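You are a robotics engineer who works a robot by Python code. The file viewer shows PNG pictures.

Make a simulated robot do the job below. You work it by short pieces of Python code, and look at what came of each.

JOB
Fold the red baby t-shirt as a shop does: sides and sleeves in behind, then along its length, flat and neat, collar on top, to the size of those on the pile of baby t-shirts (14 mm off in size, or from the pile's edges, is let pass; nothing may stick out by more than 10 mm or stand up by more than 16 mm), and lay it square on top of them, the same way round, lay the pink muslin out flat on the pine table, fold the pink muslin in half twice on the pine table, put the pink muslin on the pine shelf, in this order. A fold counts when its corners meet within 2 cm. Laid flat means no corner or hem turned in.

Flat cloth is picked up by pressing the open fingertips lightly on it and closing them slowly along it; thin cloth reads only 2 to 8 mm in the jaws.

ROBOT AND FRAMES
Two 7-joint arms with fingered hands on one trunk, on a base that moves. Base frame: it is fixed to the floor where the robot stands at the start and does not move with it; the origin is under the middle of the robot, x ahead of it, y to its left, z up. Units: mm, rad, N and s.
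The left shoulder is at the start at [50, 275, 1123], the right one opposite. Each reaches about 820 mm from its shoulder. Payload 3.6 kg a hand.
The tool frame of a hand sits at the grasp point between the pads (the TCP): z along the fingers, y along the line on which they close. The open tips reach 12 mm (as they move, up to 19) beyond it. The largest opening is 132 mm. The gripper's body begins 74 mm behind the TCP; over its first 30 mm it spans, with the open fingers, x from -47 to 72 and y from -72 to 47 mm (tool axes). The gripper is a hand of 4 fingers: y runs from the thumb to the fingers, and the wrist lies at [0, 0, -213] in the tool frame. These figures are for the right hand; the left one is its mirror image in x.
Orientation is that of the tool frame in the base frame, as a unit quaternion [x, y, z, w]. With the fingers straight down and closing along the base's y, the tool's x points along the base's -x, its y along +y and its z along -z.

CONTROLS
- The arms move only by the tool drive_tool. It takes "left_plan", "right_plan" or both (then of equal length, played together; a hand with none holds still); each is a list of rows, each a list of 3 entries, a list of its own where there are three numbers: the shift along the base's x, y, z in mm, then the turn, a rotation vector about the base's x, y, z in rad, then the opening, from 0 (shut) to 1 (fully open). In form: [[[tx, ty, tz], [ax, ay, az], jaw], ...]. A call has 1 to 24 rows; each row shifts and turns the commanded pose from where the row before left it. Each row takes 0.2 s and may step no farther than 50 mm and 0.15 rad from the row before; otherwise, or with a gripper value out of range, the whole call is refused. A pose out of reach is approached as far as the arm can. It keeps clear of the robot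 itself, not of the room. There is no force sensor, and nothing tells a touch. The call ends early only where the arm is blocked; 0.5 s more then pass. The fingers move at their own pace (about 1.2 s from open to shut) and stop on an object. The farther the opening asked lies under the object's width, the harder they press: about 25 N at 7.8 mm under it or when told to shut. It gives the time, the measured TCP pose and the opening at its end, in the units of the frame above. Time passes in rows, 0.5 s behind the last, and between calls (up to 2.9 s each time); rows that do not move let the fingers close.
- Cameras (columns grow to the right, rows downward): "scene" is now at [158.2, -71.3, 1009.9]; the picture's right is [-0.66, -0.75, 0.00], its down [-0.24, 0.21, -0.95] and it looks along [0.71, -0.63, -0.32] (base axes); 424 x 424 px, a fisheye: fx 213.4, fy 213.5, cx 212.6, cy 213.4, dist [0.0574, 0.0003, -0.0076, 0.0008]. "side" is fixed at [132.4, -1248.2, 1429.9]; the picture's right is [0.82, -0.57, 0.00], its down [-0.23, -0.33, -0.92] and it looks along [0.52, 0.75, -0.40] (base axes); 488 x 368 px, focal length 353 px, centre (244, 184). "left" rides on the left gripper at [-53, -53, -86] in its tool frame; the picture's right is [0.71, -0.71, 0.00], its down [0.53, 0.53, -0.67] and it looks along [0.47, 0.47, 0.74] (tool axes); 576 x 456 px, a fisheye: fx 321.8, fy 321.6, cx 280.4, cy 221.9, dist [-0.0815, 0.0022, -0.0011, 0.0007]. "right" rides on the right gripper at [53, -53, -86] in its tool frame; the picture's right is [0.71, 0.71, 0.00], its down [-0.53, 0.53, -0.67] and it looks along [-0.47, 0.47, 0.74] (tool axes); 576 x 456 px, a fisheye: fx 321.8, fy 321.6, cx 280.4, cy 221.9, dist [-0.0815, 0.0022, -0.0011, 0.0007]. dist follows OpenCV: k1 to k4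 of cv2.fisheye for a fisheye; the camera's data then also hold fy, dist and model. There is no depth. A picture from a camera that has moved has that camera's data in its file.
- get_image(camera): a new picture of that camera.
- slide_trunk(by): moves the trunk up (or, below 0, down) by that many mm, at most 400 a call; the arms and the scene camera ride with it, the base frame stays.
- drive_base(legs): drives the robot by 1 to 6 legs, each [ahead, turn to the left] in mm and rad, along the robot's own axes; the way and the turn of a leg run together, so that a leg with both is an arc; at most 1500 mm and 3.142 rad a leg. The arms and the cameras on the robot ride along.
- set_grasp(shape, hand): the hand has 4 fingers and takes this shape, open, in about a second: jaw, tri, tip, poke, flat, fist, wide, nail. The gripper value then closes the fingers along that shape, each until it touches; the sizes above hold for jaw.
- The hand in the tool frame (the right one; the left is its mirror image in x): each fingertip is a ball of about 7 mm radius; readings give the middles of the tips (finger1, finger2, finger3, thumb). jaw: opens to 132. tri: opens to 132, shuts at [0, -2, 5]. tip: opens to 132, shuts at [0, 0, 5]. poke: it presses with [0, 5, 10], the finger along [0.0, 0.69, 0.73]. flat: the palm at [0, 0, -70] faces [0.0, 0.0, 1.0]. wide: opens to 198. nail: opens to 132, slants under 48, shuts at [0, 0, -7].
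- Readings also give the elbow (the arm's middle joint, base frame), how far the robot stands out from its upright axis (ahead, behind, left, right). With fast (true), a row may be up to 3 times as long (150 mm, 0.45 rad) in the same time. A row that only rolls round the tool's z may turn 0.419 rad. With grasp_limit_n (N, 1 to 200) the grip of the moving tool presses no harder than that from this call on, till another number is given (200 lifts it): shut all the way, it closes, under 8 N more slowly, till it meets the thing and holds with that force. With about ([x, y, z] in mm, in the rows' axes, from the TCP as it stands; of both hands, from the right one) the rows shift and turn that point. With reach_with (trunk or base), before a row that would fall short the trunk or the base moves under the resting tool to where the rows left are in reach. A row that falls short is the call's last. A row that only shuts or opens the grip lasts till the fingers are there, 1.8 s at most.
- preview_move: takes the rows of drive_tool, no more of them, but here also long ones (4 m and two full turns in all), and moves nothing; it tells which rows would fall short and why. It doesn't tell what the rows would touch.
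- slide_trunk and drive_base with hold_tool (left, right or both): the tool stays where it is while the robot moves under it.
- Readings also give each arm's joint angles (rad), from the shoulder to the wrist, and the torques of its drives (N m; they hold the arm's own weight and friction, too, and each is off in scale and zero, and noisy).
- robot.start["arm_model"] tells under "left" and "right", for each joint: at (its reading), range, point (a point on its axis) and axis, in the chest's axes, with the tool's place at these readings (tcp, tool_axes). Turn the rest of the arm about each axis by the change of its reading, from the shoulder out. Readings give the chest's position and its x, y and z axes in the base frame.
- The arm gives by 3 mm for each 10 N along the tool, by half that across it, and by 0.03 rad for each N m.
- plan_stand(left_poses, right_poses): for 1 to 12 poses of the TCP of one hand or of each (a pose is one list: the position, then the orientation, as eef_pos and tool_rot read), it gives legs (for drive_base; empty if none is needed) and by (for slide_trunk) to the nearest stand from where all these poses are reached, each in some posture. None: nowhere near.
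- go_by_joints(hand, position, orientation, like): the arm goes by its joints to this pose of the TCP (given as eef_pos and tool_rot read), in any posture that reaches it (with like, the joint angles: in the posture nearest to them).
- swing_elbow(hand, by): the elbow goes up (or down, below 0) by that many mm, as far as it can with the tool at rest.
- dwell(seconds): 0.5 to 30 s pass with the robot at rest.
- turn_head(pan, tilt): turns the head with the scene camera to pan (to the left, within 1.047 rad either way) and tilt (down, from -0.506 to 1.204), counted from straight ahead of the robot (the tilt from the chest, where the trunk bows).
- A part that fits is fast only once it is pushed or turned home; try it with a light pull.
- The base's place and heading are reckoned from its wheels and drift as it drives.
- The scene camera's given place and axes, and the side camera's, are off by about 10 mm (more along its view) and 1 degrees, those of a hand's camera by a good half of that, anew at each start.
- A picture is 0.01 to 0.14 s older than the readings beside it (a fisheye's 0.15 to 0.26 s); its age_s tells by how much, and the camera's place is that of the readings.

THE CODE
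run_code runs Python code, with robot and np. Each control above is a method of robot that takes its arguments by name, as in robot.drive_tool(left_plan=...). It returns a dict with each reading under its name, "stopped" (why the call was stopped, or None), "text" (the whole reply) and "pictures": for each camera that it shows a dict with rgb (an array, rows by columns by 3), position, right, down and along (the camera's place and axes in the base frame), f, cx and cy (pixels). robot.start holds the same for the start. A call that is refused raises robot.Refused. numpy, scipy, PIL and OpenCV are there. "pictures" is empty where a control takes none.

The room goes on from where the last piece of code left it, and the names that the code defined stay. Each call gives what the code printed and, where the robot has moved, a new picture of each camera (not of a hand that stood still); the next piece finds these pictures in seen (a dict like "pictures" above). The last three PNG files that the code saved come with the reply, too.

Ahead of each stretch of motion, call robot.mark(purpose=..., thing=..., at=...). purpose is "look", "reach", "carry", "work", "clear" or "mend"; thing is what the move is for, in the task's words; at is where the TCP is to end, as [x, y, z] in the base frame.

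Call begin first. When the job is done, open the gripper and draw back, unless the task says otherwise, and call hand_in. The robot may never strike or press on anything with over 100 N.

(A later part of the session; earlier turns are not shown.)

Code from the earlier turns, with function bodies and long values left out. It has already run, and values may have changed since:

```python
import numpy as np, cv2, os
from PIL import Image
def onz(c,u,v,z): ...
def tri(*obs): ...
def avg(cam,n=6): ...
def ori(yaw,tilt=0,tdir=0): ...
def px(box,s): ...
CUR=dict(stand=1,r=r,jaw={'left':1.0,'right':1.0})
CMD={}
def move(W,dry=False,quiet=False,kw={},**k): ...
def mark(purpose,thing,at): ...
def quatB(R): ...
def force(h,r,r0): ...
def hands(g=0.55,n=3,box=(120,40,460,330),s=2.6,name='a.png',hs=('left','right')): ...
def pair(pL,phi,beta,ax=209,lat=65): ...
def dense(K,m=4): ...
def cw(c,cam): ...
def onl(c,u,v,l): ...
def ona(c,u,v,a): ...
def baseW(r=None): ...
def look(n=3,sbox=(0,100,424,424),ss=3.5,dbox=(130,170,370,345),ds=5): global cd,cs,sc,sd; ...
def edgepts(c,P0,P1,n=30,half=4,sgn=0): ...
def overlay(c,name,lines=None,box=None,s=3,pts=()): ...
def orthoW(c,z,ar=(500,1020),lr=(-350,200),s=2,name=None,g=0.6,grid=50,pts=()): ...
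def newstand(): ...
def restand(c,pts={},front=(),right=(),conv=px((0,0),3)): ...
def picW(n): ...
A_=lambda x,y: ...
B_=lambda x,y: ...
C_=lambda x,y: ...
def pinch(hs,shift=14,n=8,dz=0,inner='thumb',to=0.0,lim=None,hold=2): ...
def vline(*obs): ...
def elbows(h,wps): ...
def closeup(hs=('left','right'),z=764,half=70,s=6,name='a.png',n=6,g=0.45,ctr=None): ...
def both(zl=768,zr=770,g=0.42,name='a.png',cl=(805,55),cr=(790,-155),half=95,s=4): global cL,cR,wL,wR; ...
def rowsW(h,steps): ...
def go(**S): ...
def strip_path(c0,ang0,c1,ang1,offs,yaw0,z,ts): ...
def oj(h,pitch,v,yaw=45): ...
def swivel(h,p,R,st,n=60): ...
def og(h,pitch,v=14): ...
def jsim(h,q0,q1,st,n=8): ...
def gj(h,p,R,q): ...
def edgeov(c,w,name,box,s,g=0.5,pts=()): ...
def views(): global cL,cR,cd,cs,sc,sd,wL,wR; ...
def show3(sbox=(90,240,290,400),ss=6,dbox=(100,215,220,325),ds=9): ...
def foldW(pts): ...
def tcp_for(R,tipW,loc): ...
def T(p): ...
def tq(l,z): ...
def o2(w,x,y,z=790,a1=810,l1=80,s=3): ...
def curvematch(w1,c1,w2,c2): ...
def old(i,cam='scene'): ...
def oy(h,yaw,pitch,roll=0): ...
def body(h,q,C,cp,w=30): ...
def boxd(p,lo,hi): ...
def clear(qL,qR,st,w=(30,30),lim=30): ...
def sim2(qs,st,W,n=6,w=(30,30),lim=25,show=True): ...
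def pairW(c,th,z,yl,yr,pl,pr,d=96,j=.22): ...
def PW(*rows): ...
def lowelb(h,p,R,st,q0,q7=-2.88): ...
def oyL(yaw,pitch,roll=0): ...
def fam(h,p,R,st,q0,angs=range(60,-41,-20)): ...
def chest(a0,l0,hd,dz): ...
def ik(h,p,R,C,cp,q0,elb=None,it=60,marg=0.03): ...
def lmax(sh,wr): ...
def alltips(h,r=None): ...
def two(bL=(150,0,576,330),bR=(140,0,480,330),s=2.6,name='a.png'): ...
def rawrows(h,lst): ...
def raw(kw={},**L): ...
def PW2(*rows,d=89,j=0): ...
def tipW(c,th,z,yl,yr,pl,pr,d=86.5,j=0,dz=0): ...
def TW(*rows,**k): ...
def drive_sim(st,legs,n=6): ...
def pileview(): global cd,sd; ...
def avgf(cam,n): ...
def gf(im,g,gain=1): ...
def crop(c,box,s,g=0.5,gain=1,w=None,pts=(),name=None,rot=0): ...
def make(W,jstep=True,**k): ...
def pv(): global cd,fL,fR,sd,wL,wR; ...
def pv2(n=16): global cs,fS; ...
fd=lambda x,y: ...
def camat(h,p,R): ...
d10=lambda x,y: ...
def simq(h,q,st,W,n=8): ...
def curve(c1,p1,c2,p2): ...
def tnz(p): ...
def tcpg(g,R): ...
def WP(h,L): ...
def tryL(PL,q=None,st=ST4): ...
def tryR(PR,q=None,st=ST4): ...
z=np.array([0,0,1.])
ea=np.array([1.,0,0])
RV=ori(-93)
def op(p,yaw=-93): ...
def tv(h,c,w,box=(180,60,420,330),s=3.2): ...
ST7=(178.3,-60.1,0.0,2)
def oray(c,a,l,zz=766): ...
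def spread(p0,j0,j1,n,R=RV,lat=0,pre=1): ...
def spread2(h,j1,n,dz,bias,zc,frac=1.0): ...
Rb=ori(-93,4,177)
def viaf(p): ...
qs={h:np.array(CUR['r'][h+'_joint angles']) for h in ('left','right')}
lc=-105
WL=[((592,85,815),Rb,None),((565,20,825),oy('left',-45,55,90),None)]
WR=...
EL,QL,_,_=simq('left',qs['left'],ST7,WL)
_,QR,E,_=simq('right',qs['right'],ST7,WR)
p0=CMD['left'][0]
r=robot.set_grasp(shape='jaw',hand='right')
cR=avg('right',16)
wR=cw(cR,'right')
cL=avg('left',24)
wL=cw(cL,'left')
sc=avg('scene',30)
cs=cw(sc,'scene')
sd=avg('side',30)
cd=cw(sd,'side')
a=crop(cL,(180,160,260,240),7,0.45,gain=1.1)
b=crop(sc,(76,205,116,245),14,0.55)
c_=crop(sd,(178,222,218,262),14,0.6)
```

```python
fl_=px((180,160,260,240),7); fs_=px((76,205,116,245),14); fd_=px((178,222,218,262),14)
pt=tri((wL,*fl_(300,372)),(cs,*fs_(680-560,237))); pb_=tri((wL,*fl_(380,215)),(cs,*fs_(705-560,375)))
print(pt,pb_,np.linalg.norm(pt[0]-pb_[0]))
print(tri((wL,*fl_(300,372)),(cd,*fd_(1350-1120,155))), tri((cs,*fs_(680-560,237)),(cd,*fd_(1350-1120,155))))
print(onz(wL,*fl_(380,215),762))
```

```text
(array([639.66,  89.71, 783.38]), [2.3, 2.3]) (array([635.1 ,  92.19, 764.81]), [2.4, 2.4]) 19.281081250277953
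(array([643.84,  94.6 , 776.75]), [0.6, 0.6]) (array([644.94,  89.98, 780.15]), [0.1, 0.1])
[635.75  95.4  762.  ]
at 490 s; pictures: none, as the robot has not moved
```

```python
Rc=ori(-134); pc_=np.array([658.5,73,771.3])
WL=[((635,80,812),ori(-115),0.19),(pc_+18*z,Rc,0.19)]
qs={h:np.array(CUR['r'][h+'_joint angles']) for h in ('left','right')}
EL,QS,E,_=simq('left',qs['left'],ST7,WL); print(EL[:,1].max(),E,QS[-1].round(2))
mark('mend','pink muslin',pc_)
if EL[:,1].max()<365:
    rA=move({'left':WL},step=25,kw=dict(grasp_limit_n=4),quiet=True)
    r=raw(left=[(pc_+9*z,Rc,0.19),(pc_+3*z,Rc,0.19),(pc_,Rc,0.19)]); print(force('left',r,rA).round(1),np.round(alltips('left'),1).tolist())
cL=avg('left',10); wL=cw(cL,'left')
crop(cL,(150,60,420,300),3.5,0.45,gain=1.1,name='a.png')
```

```text
349.0080963931257 1.3657209016439521e-08 [ 1.12  0.59 -1.08  1.54  1.23 -1.6   0.33]
t 493.2 stopped None
left tcp [659.1  72.7 772.5] z [ 0. -0. -1.] y [ 0.72 -0.69  0.  ] w 24.9 elb [ 502.  317. 1001.] q [ 1.09  0.58 -1.1   1.54  1.18 -1.56  0.33]
    tips [[0.0, 18.7, 4.9], [-0.2, -19.3, 4.8]] tq [11.44  2.39  3.81  0.2  -0.13  0.26 -0.02]
[-2.1  2.1  6.4] [[592.6, 2.8, 783.1], [672.6, 59.7, 767.6], [725.7, 142.7, 783.3], [645.1, 85.9, 767.7]]
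at 493 s; pictures: scene, left, side, a.png
```

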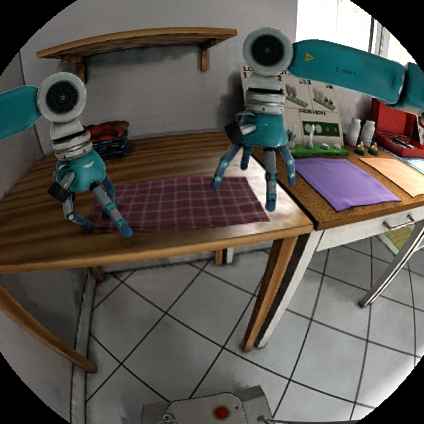

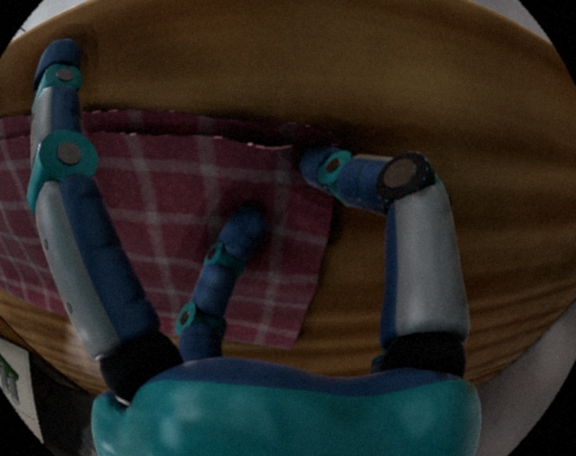

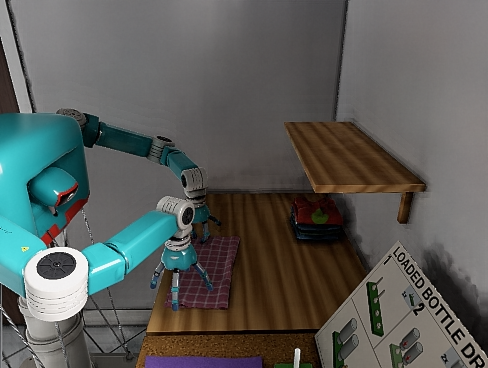

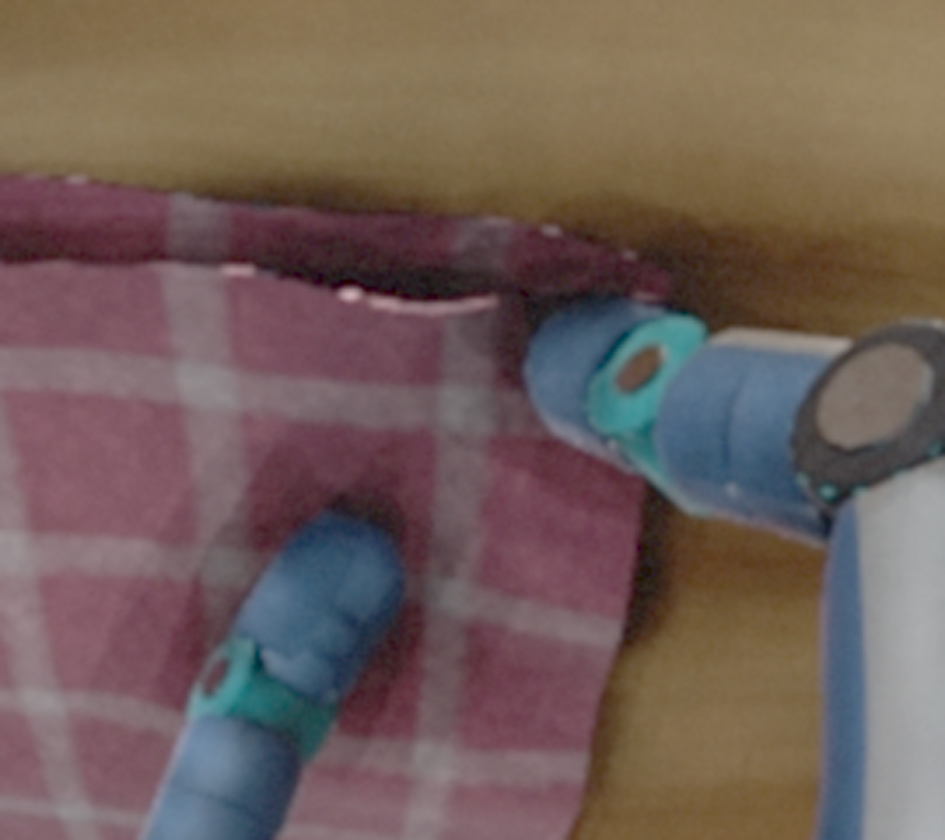

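```python
yc=Rc[:,1]; p0=pc_+0.5*z
r=raw(left=[(p0+2*yc,Rc,0.13),(p0+4*yc,Rc,0.07),(p0+5*yc,Rc,0.07),(p0+5*yc,Rc,0.07)])
cL=avg('left',2); wL=cw(cL,'left'); a=crop(cL,(150,60,420,300),2.9,0.45,gain=1.1)
r=raw(left=[(p0+2*yc,Rc,0.22),(p0+0*yc,Rc,0.22),(p0+6*z,Rc,0.22),(p0+25*z,Rc,0.22),(p0+50*z+np.array([-20,15,0]),Rc,0.22)])
cL=avg('left',16); wL=cw(cL,'left'); sc=avg('scene',20); cs=cw(sc,'scene')
b=crop(cL,(150,60,420,300),2.9,0.45,gain=1.1)
Image.fromarray(np.hstack([a,b])).save('a.png')
crop(sc,(60,170,200,250),9,0.55,name='b.png')
```

```text
t 494.5 stopped None
left tcp [663.1  69.6 771.5] z [ 0. -0. -1.] y [ 0.72 -0.69  0.  ] w 23.7 elb [ 504.  312. 1001.] q [ 1.09  0.57 -1.1   1.51  1.18 -1.56  0.32]
    tips [[0.5, 12.9, 1.4], [0.3, -14.4, 2.7]] tq [12.8   2.98  4.84  0.98 -0.02 -0.07  0.02]
t 496.0 stopped None
left tcp [638.6  88.3 821.5] z [ 0. -0. -1.] y [ 0.72 -0.69  0.  ] w 27.9 elb [ 499.  343. 1020.] q [ 1.11  0.68 -1.03  1.72  1.25 -1.66  0.41]
    tips [[0.2, 20.3, 4.6], [-0.2, -21.0, 5.1]] tq [12.17  2.94  4.83  0.59 -0.01 -0.09 -0.04]
at 496 s; pictures: scene, left, side, a.png, b.png
```

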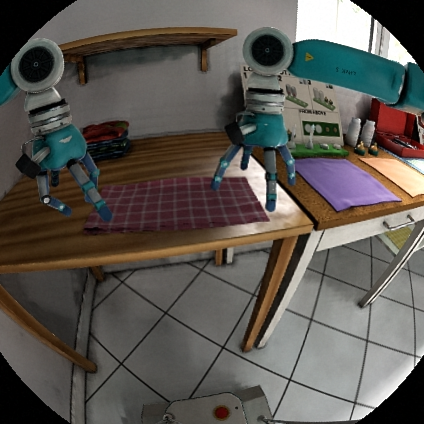

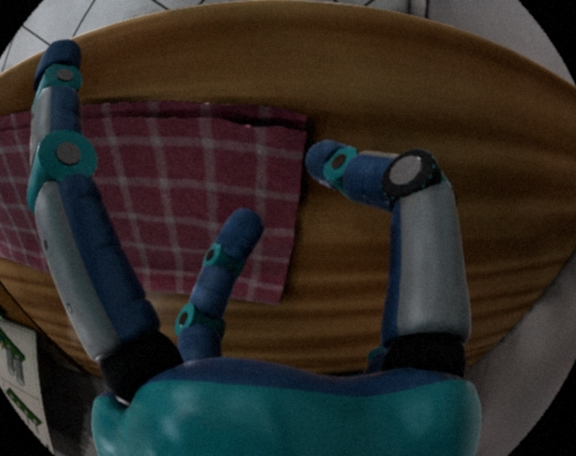

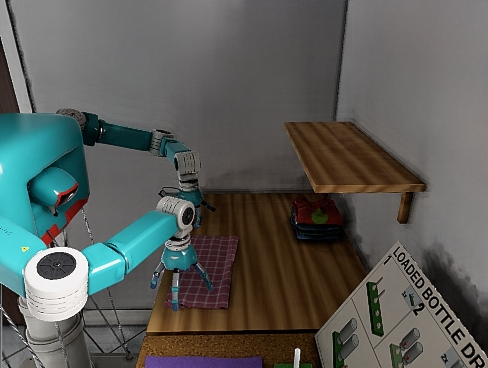

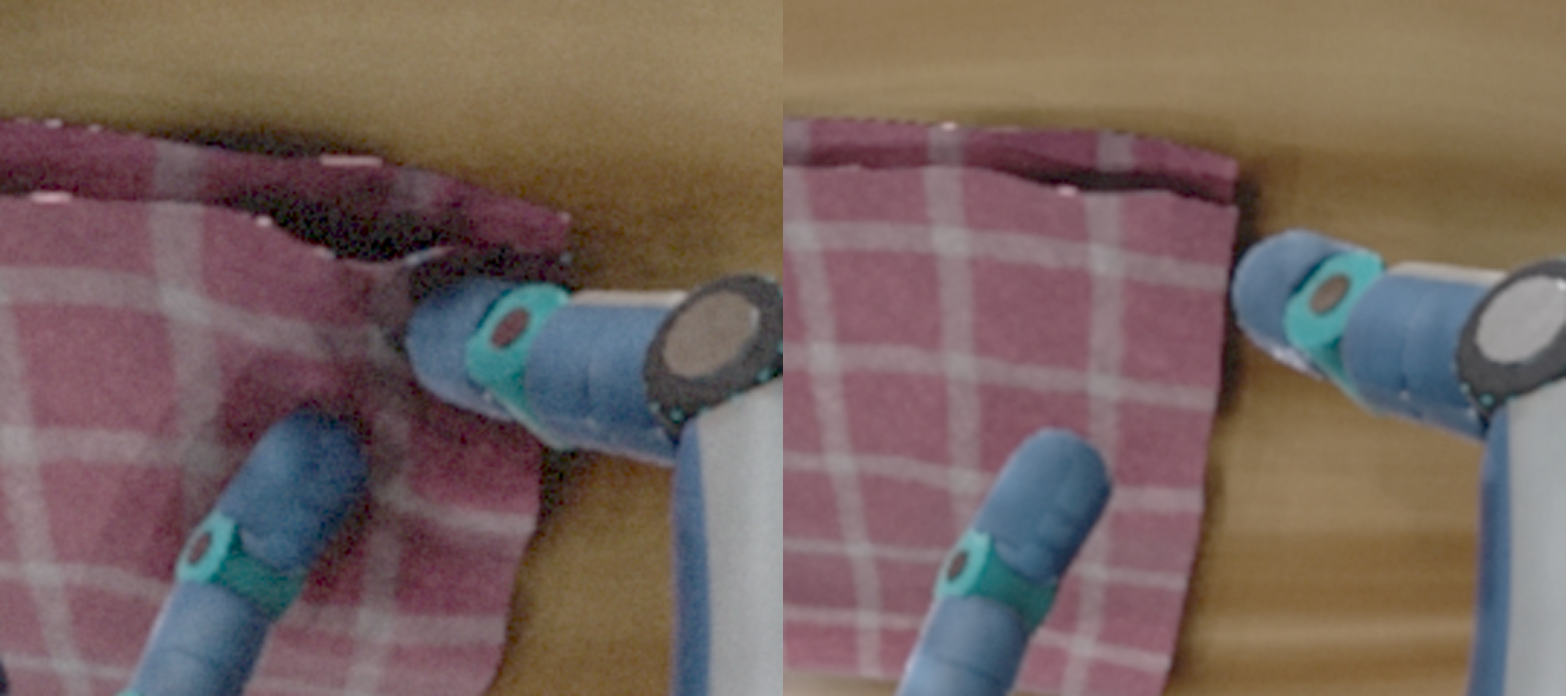

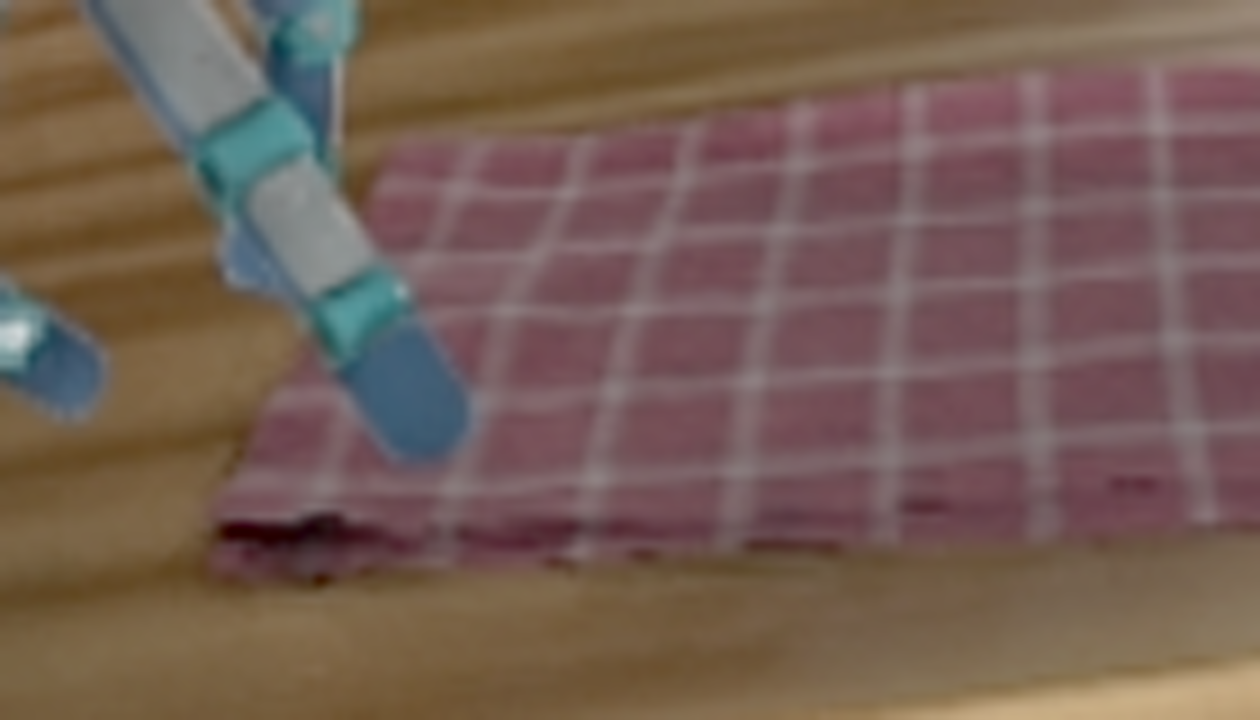

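```python
R0=ori(-184); pc0=np.array([703.,-78,774.])
WR=[((680,-150,825),ori(-140),0.88),(pc0+16*z,R0,0.88)]
WL=[((600,120,835),ori(-110,10,-20),None),((595,115,835),ori(-100,15,-30),None)]
qs={h:np.array(CUR['r'][h+'_joint angles']) for h in ('left','right')}
qe=sim2(qs,ST7,{'right':WR+[(pc0,R0,None),((730,-92,774),ori(-150),None),((735,-102,774),ori(-115),None),((720,-105,774),ori(-90),None)]},w=(30,116),lim=40)
```

```text
r [ 680. -150.  825.] err 0 elb [ 518. -390. 1019.] wr [ 680. -150. 1040.] [ 1.21  0.45 -1.02  1.39 -1.92  1.68 -1.2 ]
      {}
r [703. -78. 790.] err 0 elb [ 516. -300. 1008.] wr [ 703.  -78. 1005.] [ 1.25  0.17 -0.99  0.99 -2.05  1.61 -0.54]
      {'Rfing-table': 18}
r [703. -78. 774.] err 0 elb [ 514. -297. 1002.] wr [703. -78. 989.] [ 1.23  0.15 -1.01  0.96 -2.06  1.57 -0.55]
      {'Rfing-table': 2}
r [730. -92. 774.] err 0 elb [ 518. -288. 1018.] wr [730. -92. 989.] [ 1.3   0.14 -1.05  0.79 -1.99  1.51 -1.26]
      {'Rfing-table': 2}
r [ 735. -102.  774.] err 0 elb [ 521. -294. 1023.] wr [ 735. -102.  989.] [ 1.31  0.17 -1.09  0.79 -1.94  1.49 -1.88]
      {'Rfing-table': 2}
r [ 720. -105.  774.] err 0 elb [ 522. -314. 1020.] wr [ 720. -105.  989.] [ 1.29  0.23 -1.13  0.94 -1.92  1.5  -2.23]
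      {'Rfing-table': 2}
at 496 s; pictures: none, as the robot has not moved
```

```python
print(CMD['right'][0],CUR['jaw'],CUR['r']['t'])
mark('reach','pink muslin',pc0)
rA=move({'right':WR},step=35,rstep=.145,kw=dict(grasp_limit_n=2))
r=raw(right=[(pc0+8*z,R0,0.88),(pc0+3*z,R0,0.88),(pc0-0.5*z,R0,0.88)]); print(force('right',r,rA).round(1),np.round(alltips('right'),1).tolist())
cR=avg('right',10); wR=cw(cR,'right'); sc=avg('scene',12); cs=cw(sc,'scene')
crop(cR,(0,0,576,380),2,0.5,name='a.png'); crop(sc,(40,120,320,280),4.5,0.55,name='b.png')
```

```text
[ 658.55 -222.79  817.3 ] {'left': 0.22, 'right': 1.0} 496.0
t 499.2 stopped None
right tcp [702.7 -77.6 789.6] z [ 0. -0. -1.] y [-0.07 -1.    0.  ] w 115.8 elb [ 521. -303. 1010.] q [ 1.24  0.17 -1.01  1.02 -2.06  1.6  -0.52]
    tips [[-0.3, 65.5, 5.3], [0.3, -65.2, 5.2]] tq [14.18  2.18  5.39  1.93  0.07  0.17  0.  ]
t 500.1 stopped None
right tcp [702.9 -78.1 774. ] z [ 0. -0. -1.] y [-0.07 -1.    0.  ] w 115.8 elb [ 518. -301. 1005.] q [ 1.23  0.16 -1.02  0.99 -2.07  1.57 -0.53]
    tips [[-0.3, 65.5, 5.3], [0.3, -65.2, 5.2]] tq [13.84  1.34  4.33  1.29  0.16  0.14 -0.07]
[-0.4 -1.   2.4] [[767.5, -82.1, 769.1], [698.2, -143.4, 768.9], [637.6, -73.5, 769.3], [707.6, -13.1, 768.6]]
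at 500 s; pictures: scene, right, side, a.png, b.png
```

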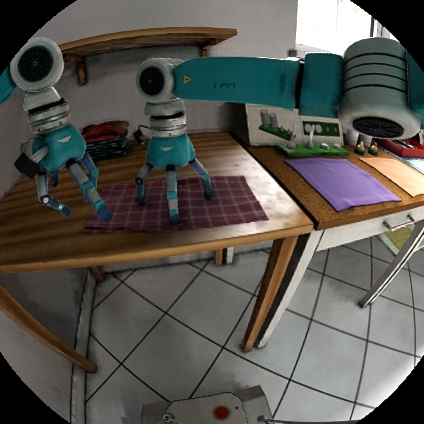

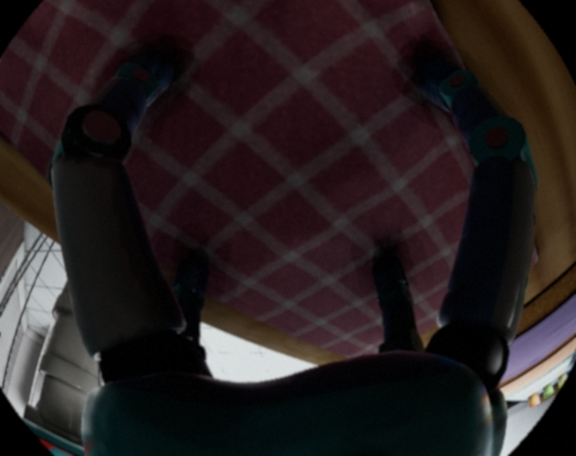

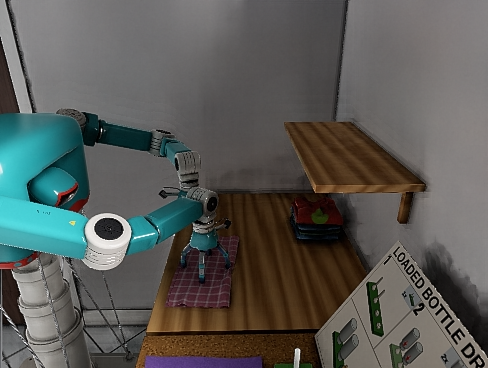

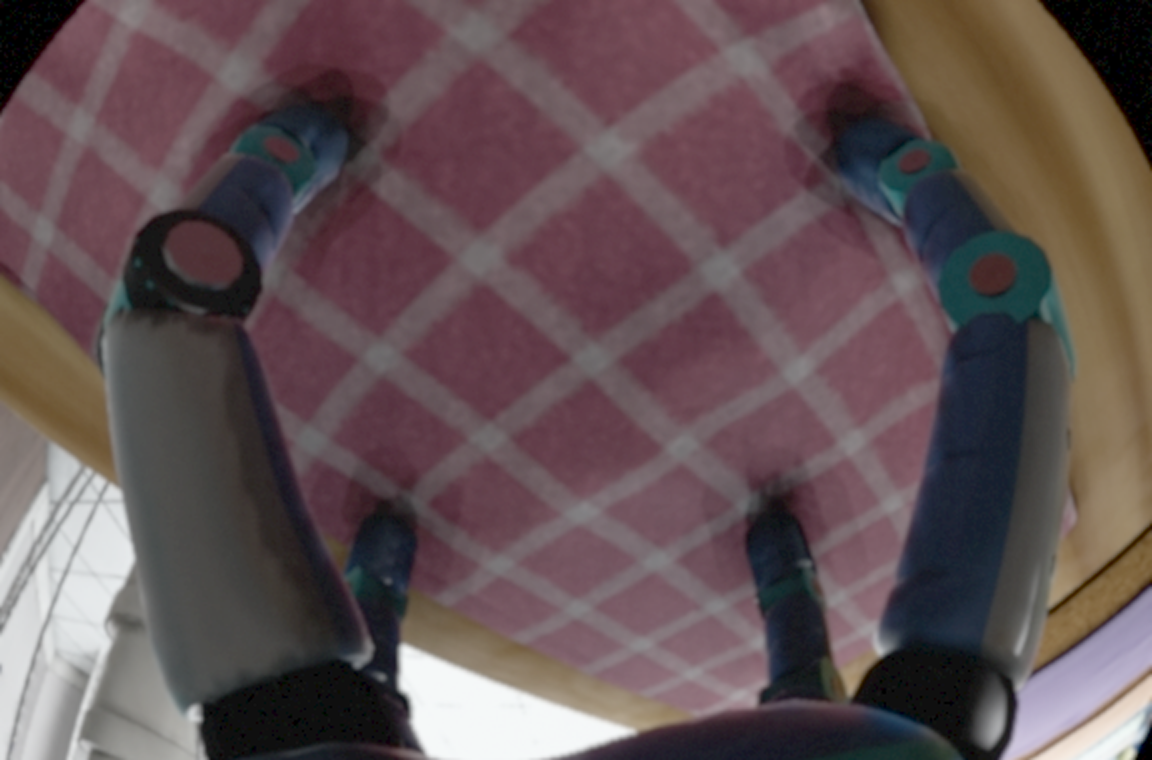

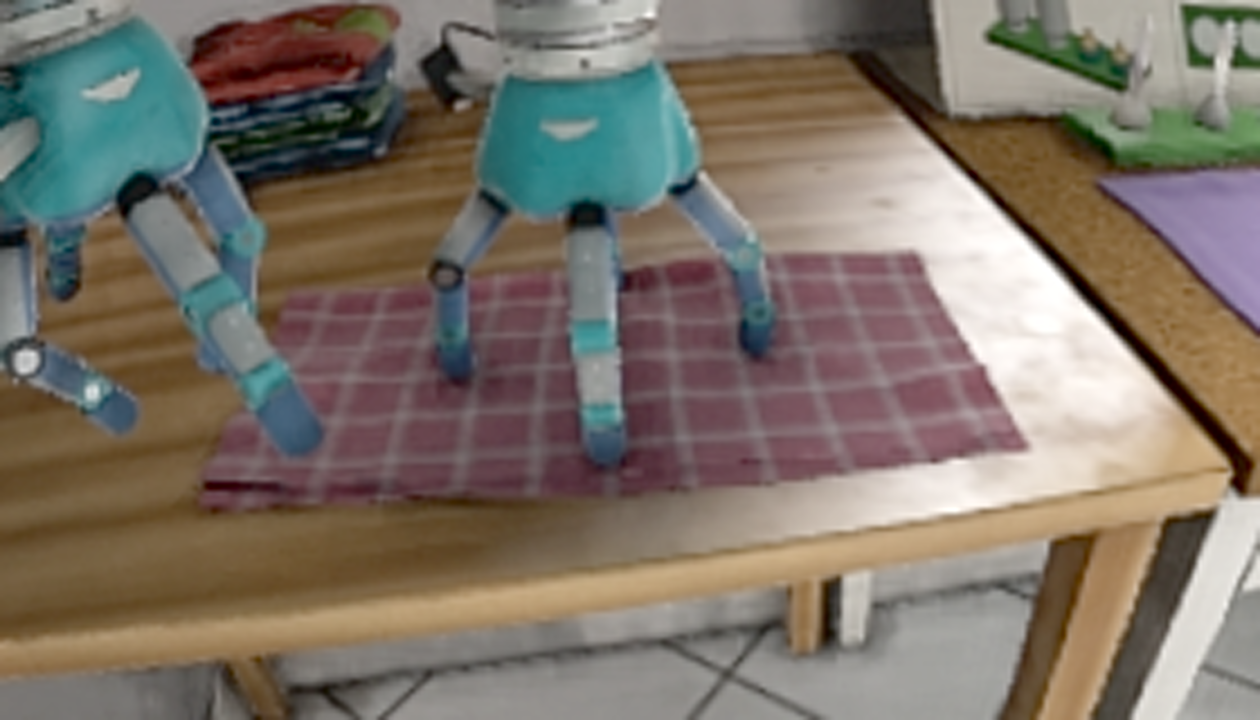

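```python
zc=771.5
mark('work','pink muslin',(730,-92,zc))
r=raw(right=[(np.array([703,-78,zc]),R0,0.88)]); print(force('right',r,rA).round(1))
r=move({'right':[((730,-92,zc),ori(-150),None)]},step=10,rstep=.09); print(force('right',r,rA).round(1),r['right_fingertips'])
sc=avg('scene',12); cs=cw(sc,'scene'); sd=avg('side',8); cd=cw(sd,'side')
crop(sc,(40,120,320,280),4.5,0.55,name='a.png'); crop(sd,(130,200,290,340),6,0.6,name='b.png')
```

```text
t 500.6 stopped None
right tcp [702.8 -77.9 773.8] z [ 0. -0. -1.] y [-0.06 -1.    0.  ] w 115.8 elb [ 518. -299. 1005.] q [ 1.23  0.16 -1.02  0.99 -2.07  1.57 -0.54]
    tips [[-0.3, 65.5, 5.3], [0.3, -65.2, 5.2]] tq [13.09  0.82  4.08  0.87  0.29  0.02 -0.07]
[-0.8 -1.9  4.5]
t 502.6 stopped None
right tcp [729.  -91.6 774.3] z [-0.   -0.01 -1.  ] y [ 0.5  -0.87  0.  ] w 116.4 elb [ 523. -292. 1023.] q [ 1.3   0.15 -1.08  0.83 -1.98  1.5  -1.22]
    tips [[-0.3, 65.5, 5.3], [0.3, -65.2, 5.2]] tq [12.8   2.31  3.27  0.31 -0.04 -0.14 -0.17]
[-2.7  0.   5.6] [[64.7, -0.3, 5.0], [-0.3, 65.5, 5.3], [-65.5, -0.2, 4.6], [0.3, -65.2, 5.2]]
at 503 s; pictures: scene, right, side, a.png, b.png
```

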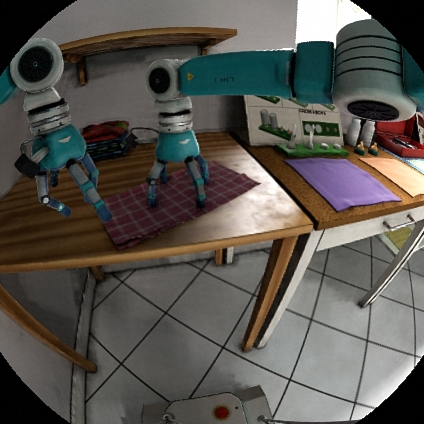

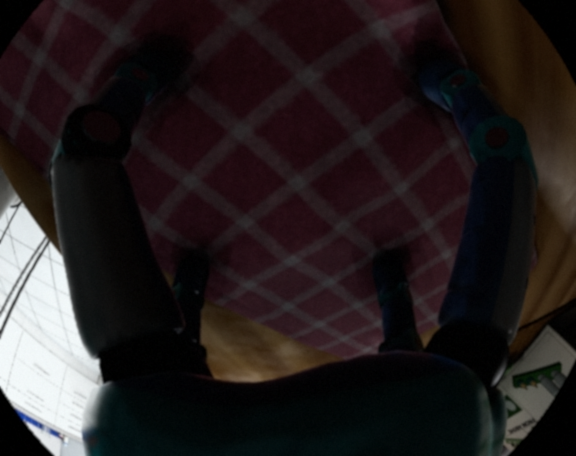

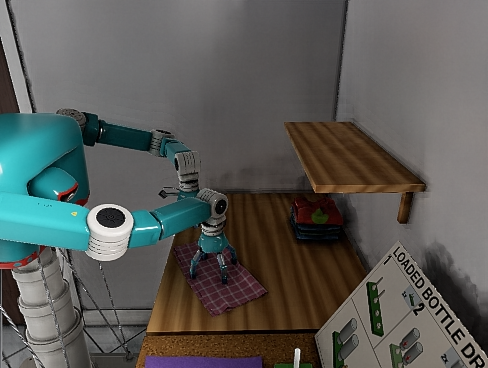

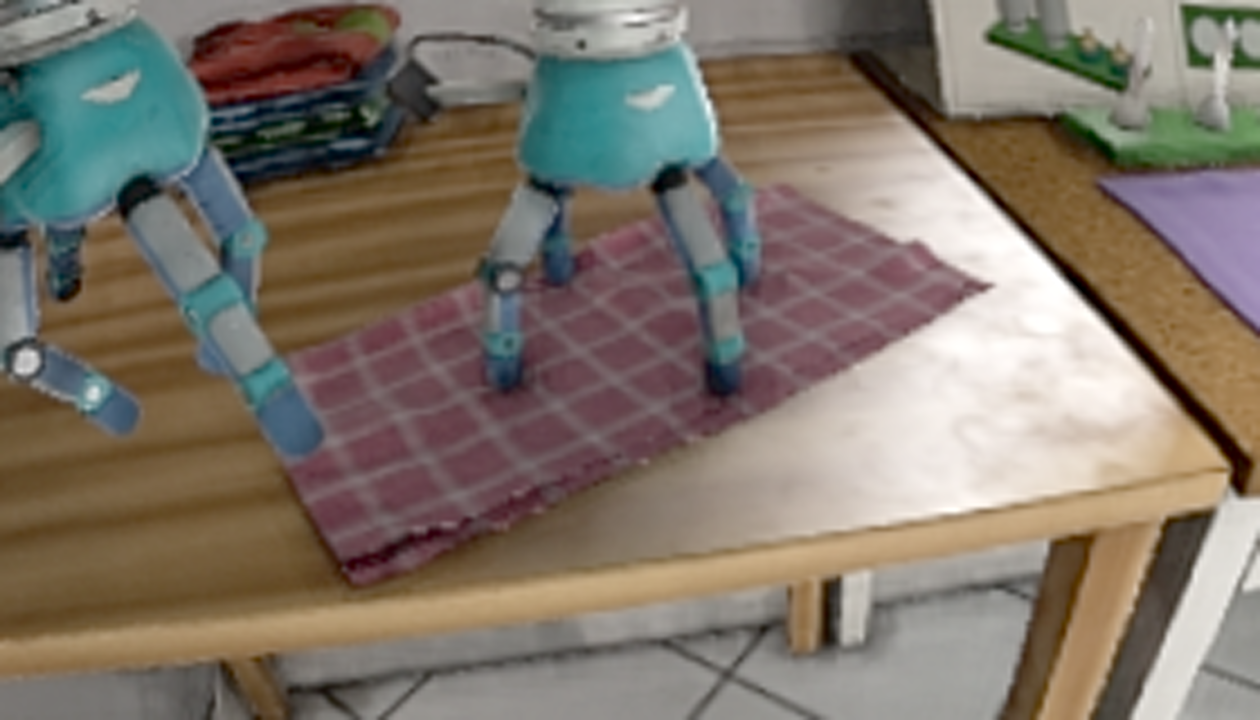

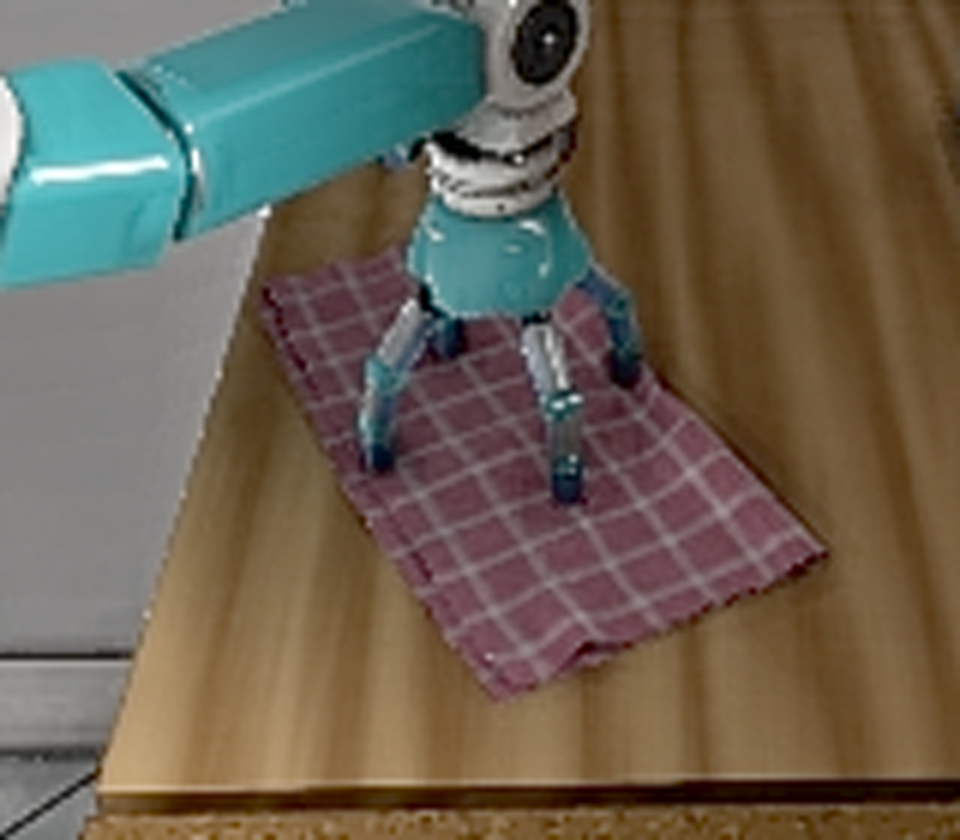

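```python
mark('work','pink muslin',(723,-105,zc))
r=move({'right':[((735,-102,zc),ori(-115),None),((723,-105,zc),ori(-90),None)]},step=10,rstep=.11); print(force('right',r,rA).round(1))
sc=avg('scene',16); cs=cw(sc,'scene'); sd=avg('side',16); cd=cw(sd,'side'); cL=avg('left',10); wL=cw(cL,'left')
crop(sc,(80,130,280,280),6,0.55,name='a.png'); crop(sd,(130,200,290,340),6,0.6,name='b.png')
orthoW(cs,762,ar=(520,920),lr=(-230,30),s=2.6,g=0.5,name='c.png')
```

```text
t 505.4 stopped None
right tcp [ 723.  -104.5  774.6] z [ 0. -0. -1.] y [ 1.   -0.01  0.  ] w 116.4 elb [ 527. -315. 1026.] q [ 1.29  0.23 -1.15  0.94 -1.91  1.48 -2.22]
    tips [[-0.2, 65.8, 5.9], [0.3, -65.2, 5.2]] tq [11.68  2.14  3.33  0.49  0.08  0.04 -0.09]
[-1.7  0.2  6.8]
at 506 s; pictures: scene, right, side, a.png, b.png, c.png
```

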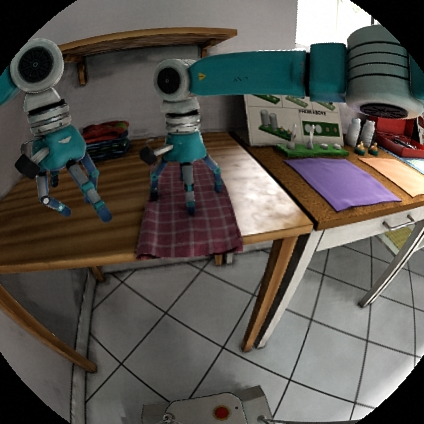

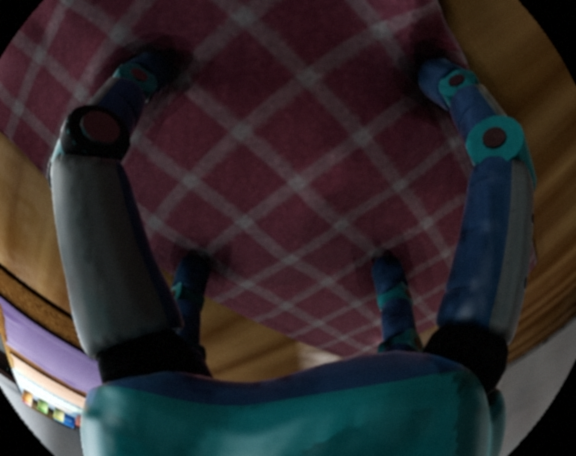

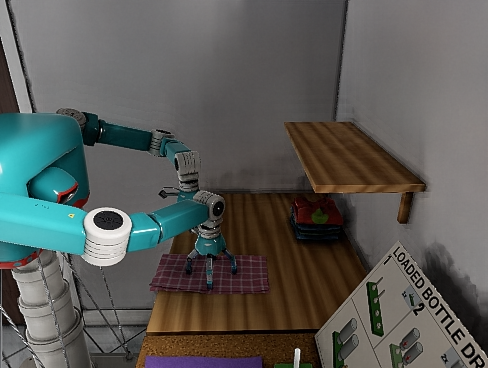

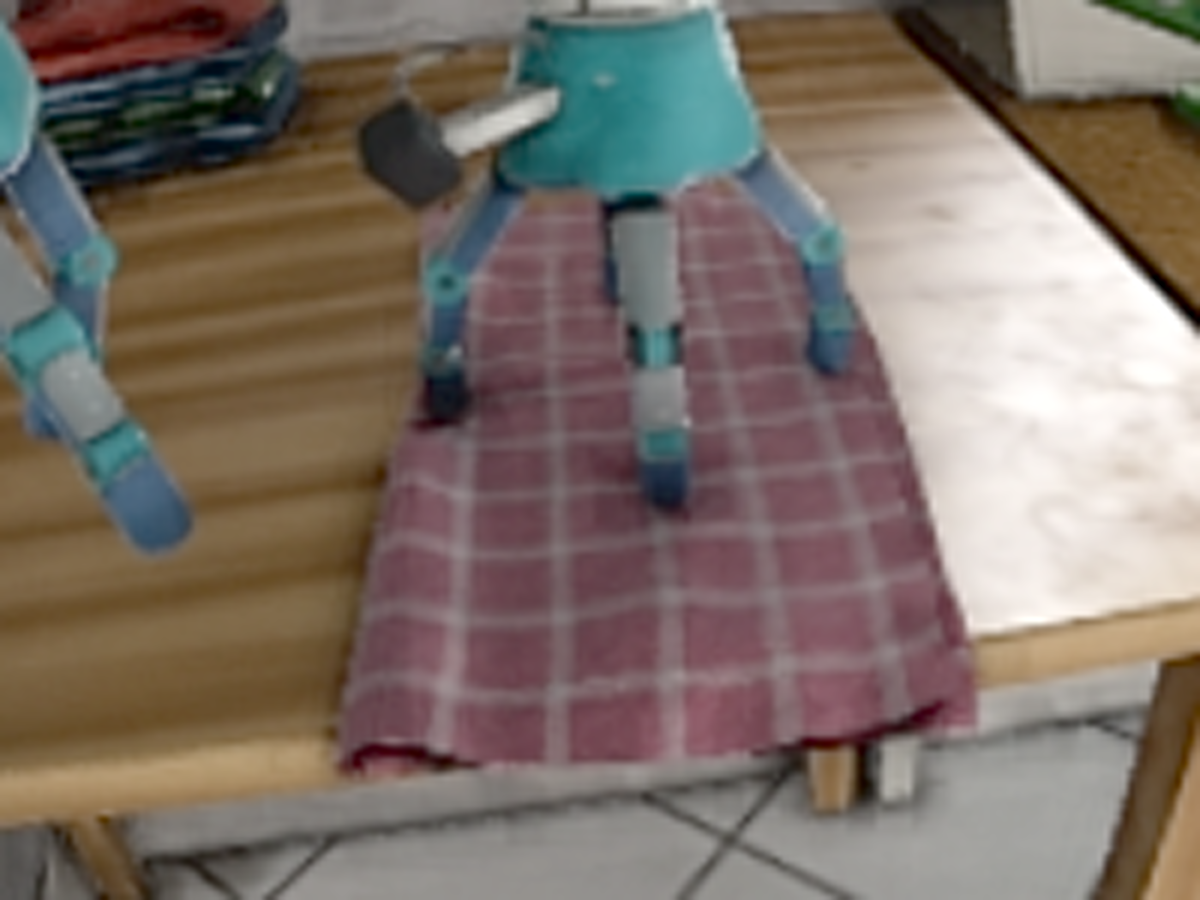

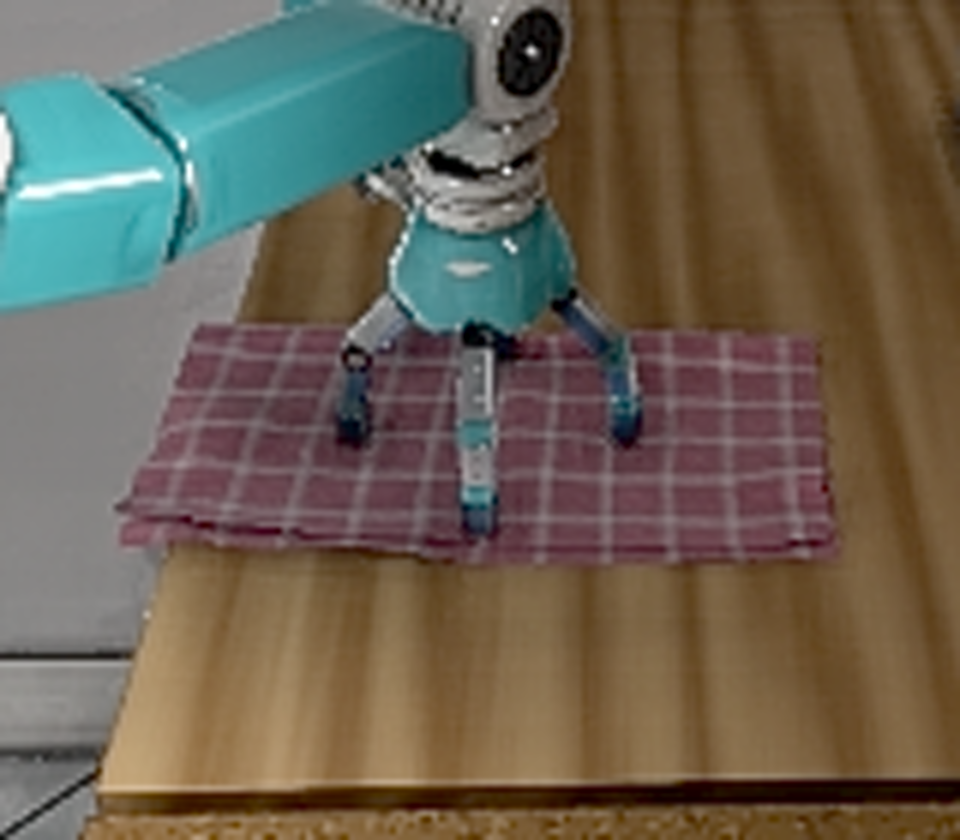

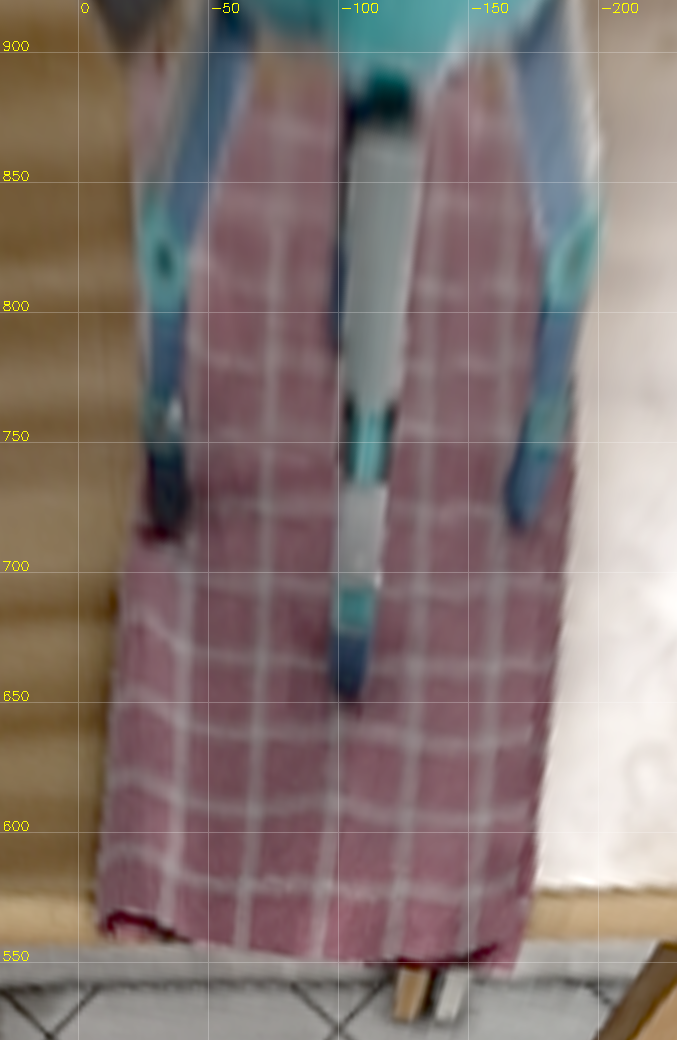

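```python
mark('work','pink muslin',(715,-105,zc))
r=raw(right=[(np.array([719,-105,zc]),ori(-90),0.88),(np.array([715,-105,zc]),ori(-90),0.88)])
sc=avg('scene',24); cs=cw(sc,'scene'); sd=avg('side',24); cd=cw(sd,'side'); cL=avg('left',10); wL=cw(cL,'left')
crop(sc,(125,225,255,275),10,0.55,name='a.png'); crop(sd,(138,243,188,303),14,0.6,name='b.png')
```

```text
t 506.4 stopped None
right tcp [ 716.  -104.4  774.5] z [ 0.   -0.01 -1.  ] y [1. 0. 0.] w 115.5 elb [ 527. -321. 1024.] q [ 1.28  0.25 -1.16  1.   -1.92  1.49 -2.19]
    tips [[0.0, 64.7, 5.3], [0.3, -65.2, 5.2]] tq [10.71  2.14  3.51  0.71  0.5   0.29  0.07]
at 507 s; pictures: scene, right, side, a.png, b.png
```

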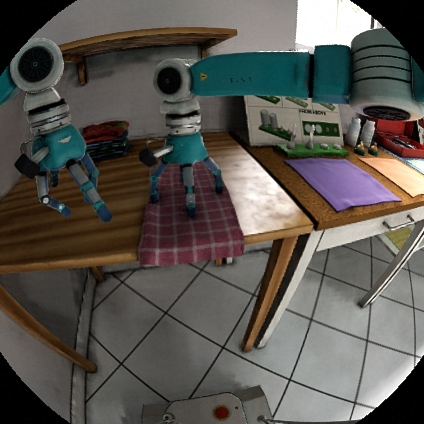

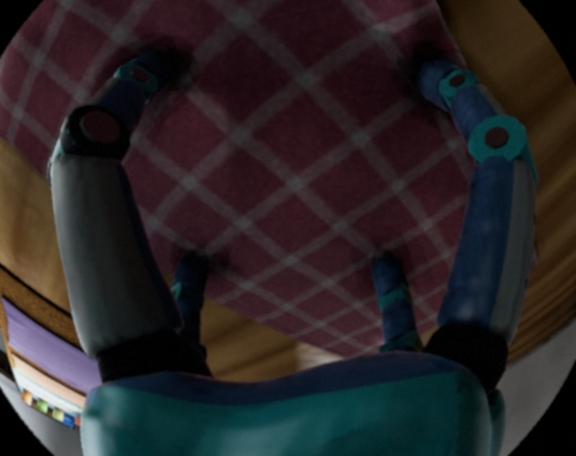

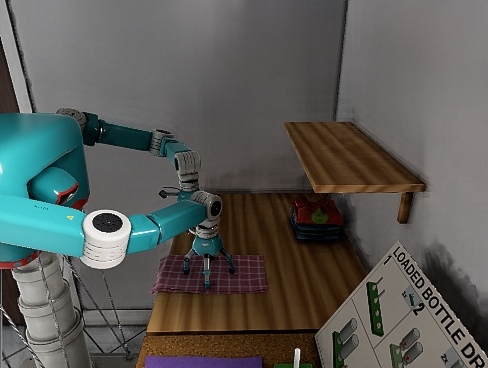

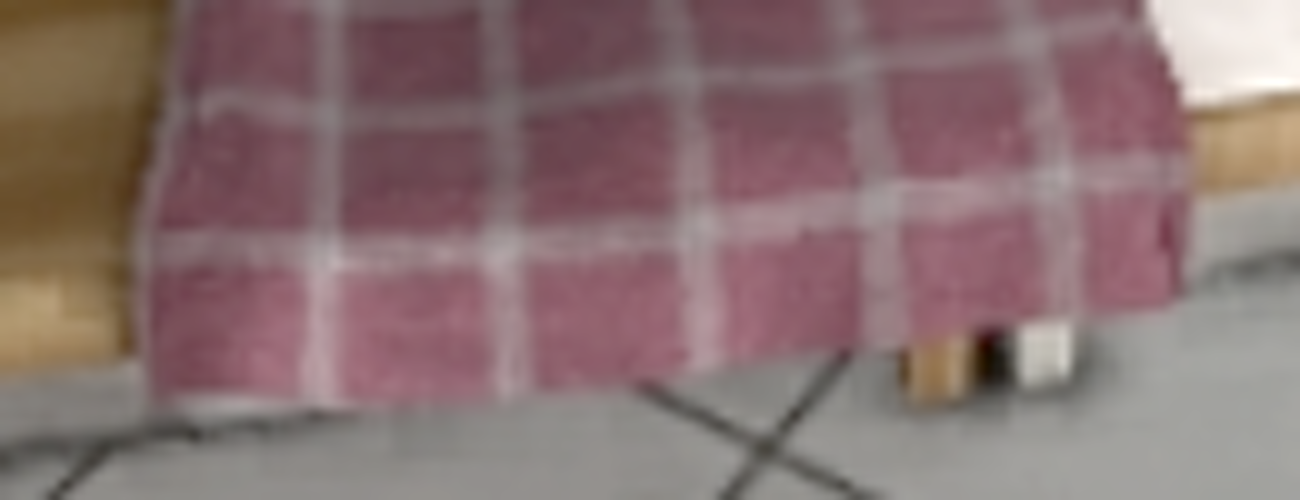

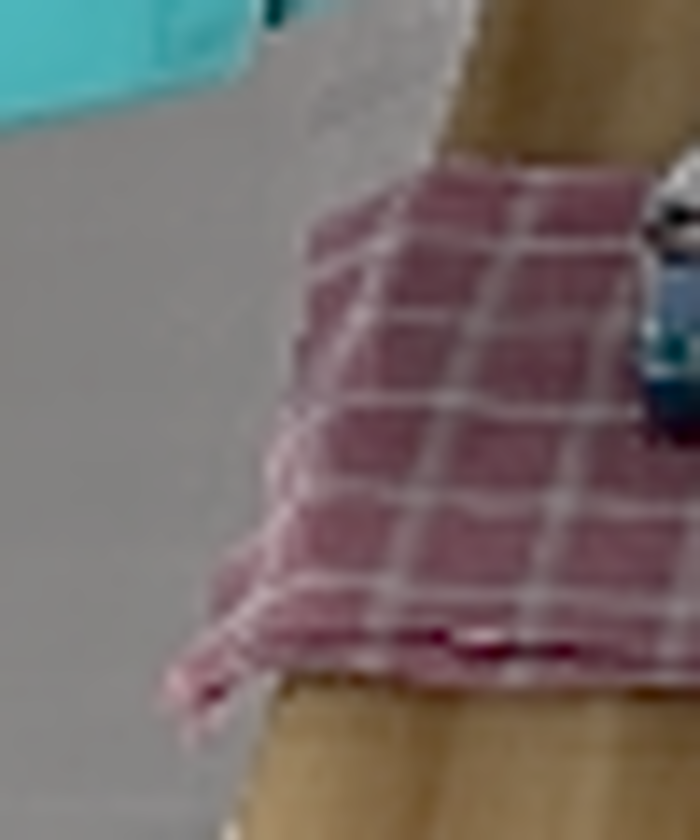

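```python
S_=px((125,225,255,275),10); D_=px((138,243,188,303),14)
for nm,a,b in [('left corner',(150,403),(308,240)),('stripe1 end',(322,405),(305,280)),('right top',(1160,300),(165,690)),('right bot',(1178,298),(190,740)),('s5 cross',(1055,180),(300,580)),('s1 cross',(322,258),(395,238)),('s3 cross',(698,225),(325,405))]:
    p,e=tri((cs,*S_(*a)),(cd,*D_(*b))); print(nm,p.round(1),e)
print('edge scene',onz(cs,*S_(60,283),759.5),onz(cs,*S_(1250,100),759.5),'edge side',onz(cd,*D_(450,100),759.5),onz(cd,*D_(255,760),759.5))
print(curve(cs,[S_(*a) for a in [(515,398),(705,372),(885,335),(1070,320)]],cd,[D_(*b) for b in [(305,280),(295,370),(275,440),(262,530),(212,590),(205,640),(165,690)]]))
```

```text
left corner [550.1 -15.4 752.4] [5.6, 5.6]
stripe1 end [550.9 -37.8 752.6] [0.5, 0.5]
right top [ 549.2 -166.8  749.6] [0.7, 0.7]
right bot [ 554.8 -172.5  742.3] [0.9, 0.9]
s5 cross [ 571.2 -152.5  761.2] [2.9, 2.9]
s1 cross [571.4 -39.6 763.7] [0.5, 0.5]
s3 cross [567.5 -97.1 763.6] [0.2, 0.2]
edge scene [576.4    2.33 759.5 ] [ 580.59 -191.06  759.5 ] edge side [573.09  20.22 759.5 ] [ 573.95 -198.9   759.5 ]
[176. 264.] [553. -66. 747.] 0.1
[195. 262.] [554. -95. 745.] 0.1
[213. 258.] [ 554. -124.  747.] 0.1
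[232. 257.] [ 551. -152.  747.] 0.0
[[ 552.91  -66.01  746.63]
 [ 554.08  -95.33  744.8 ]
 [ 554.24 -123.59  746.81]
 [ 551.39 -152.47  746.65]]
at 507 s; pictures: none, as the robot has not moved
```

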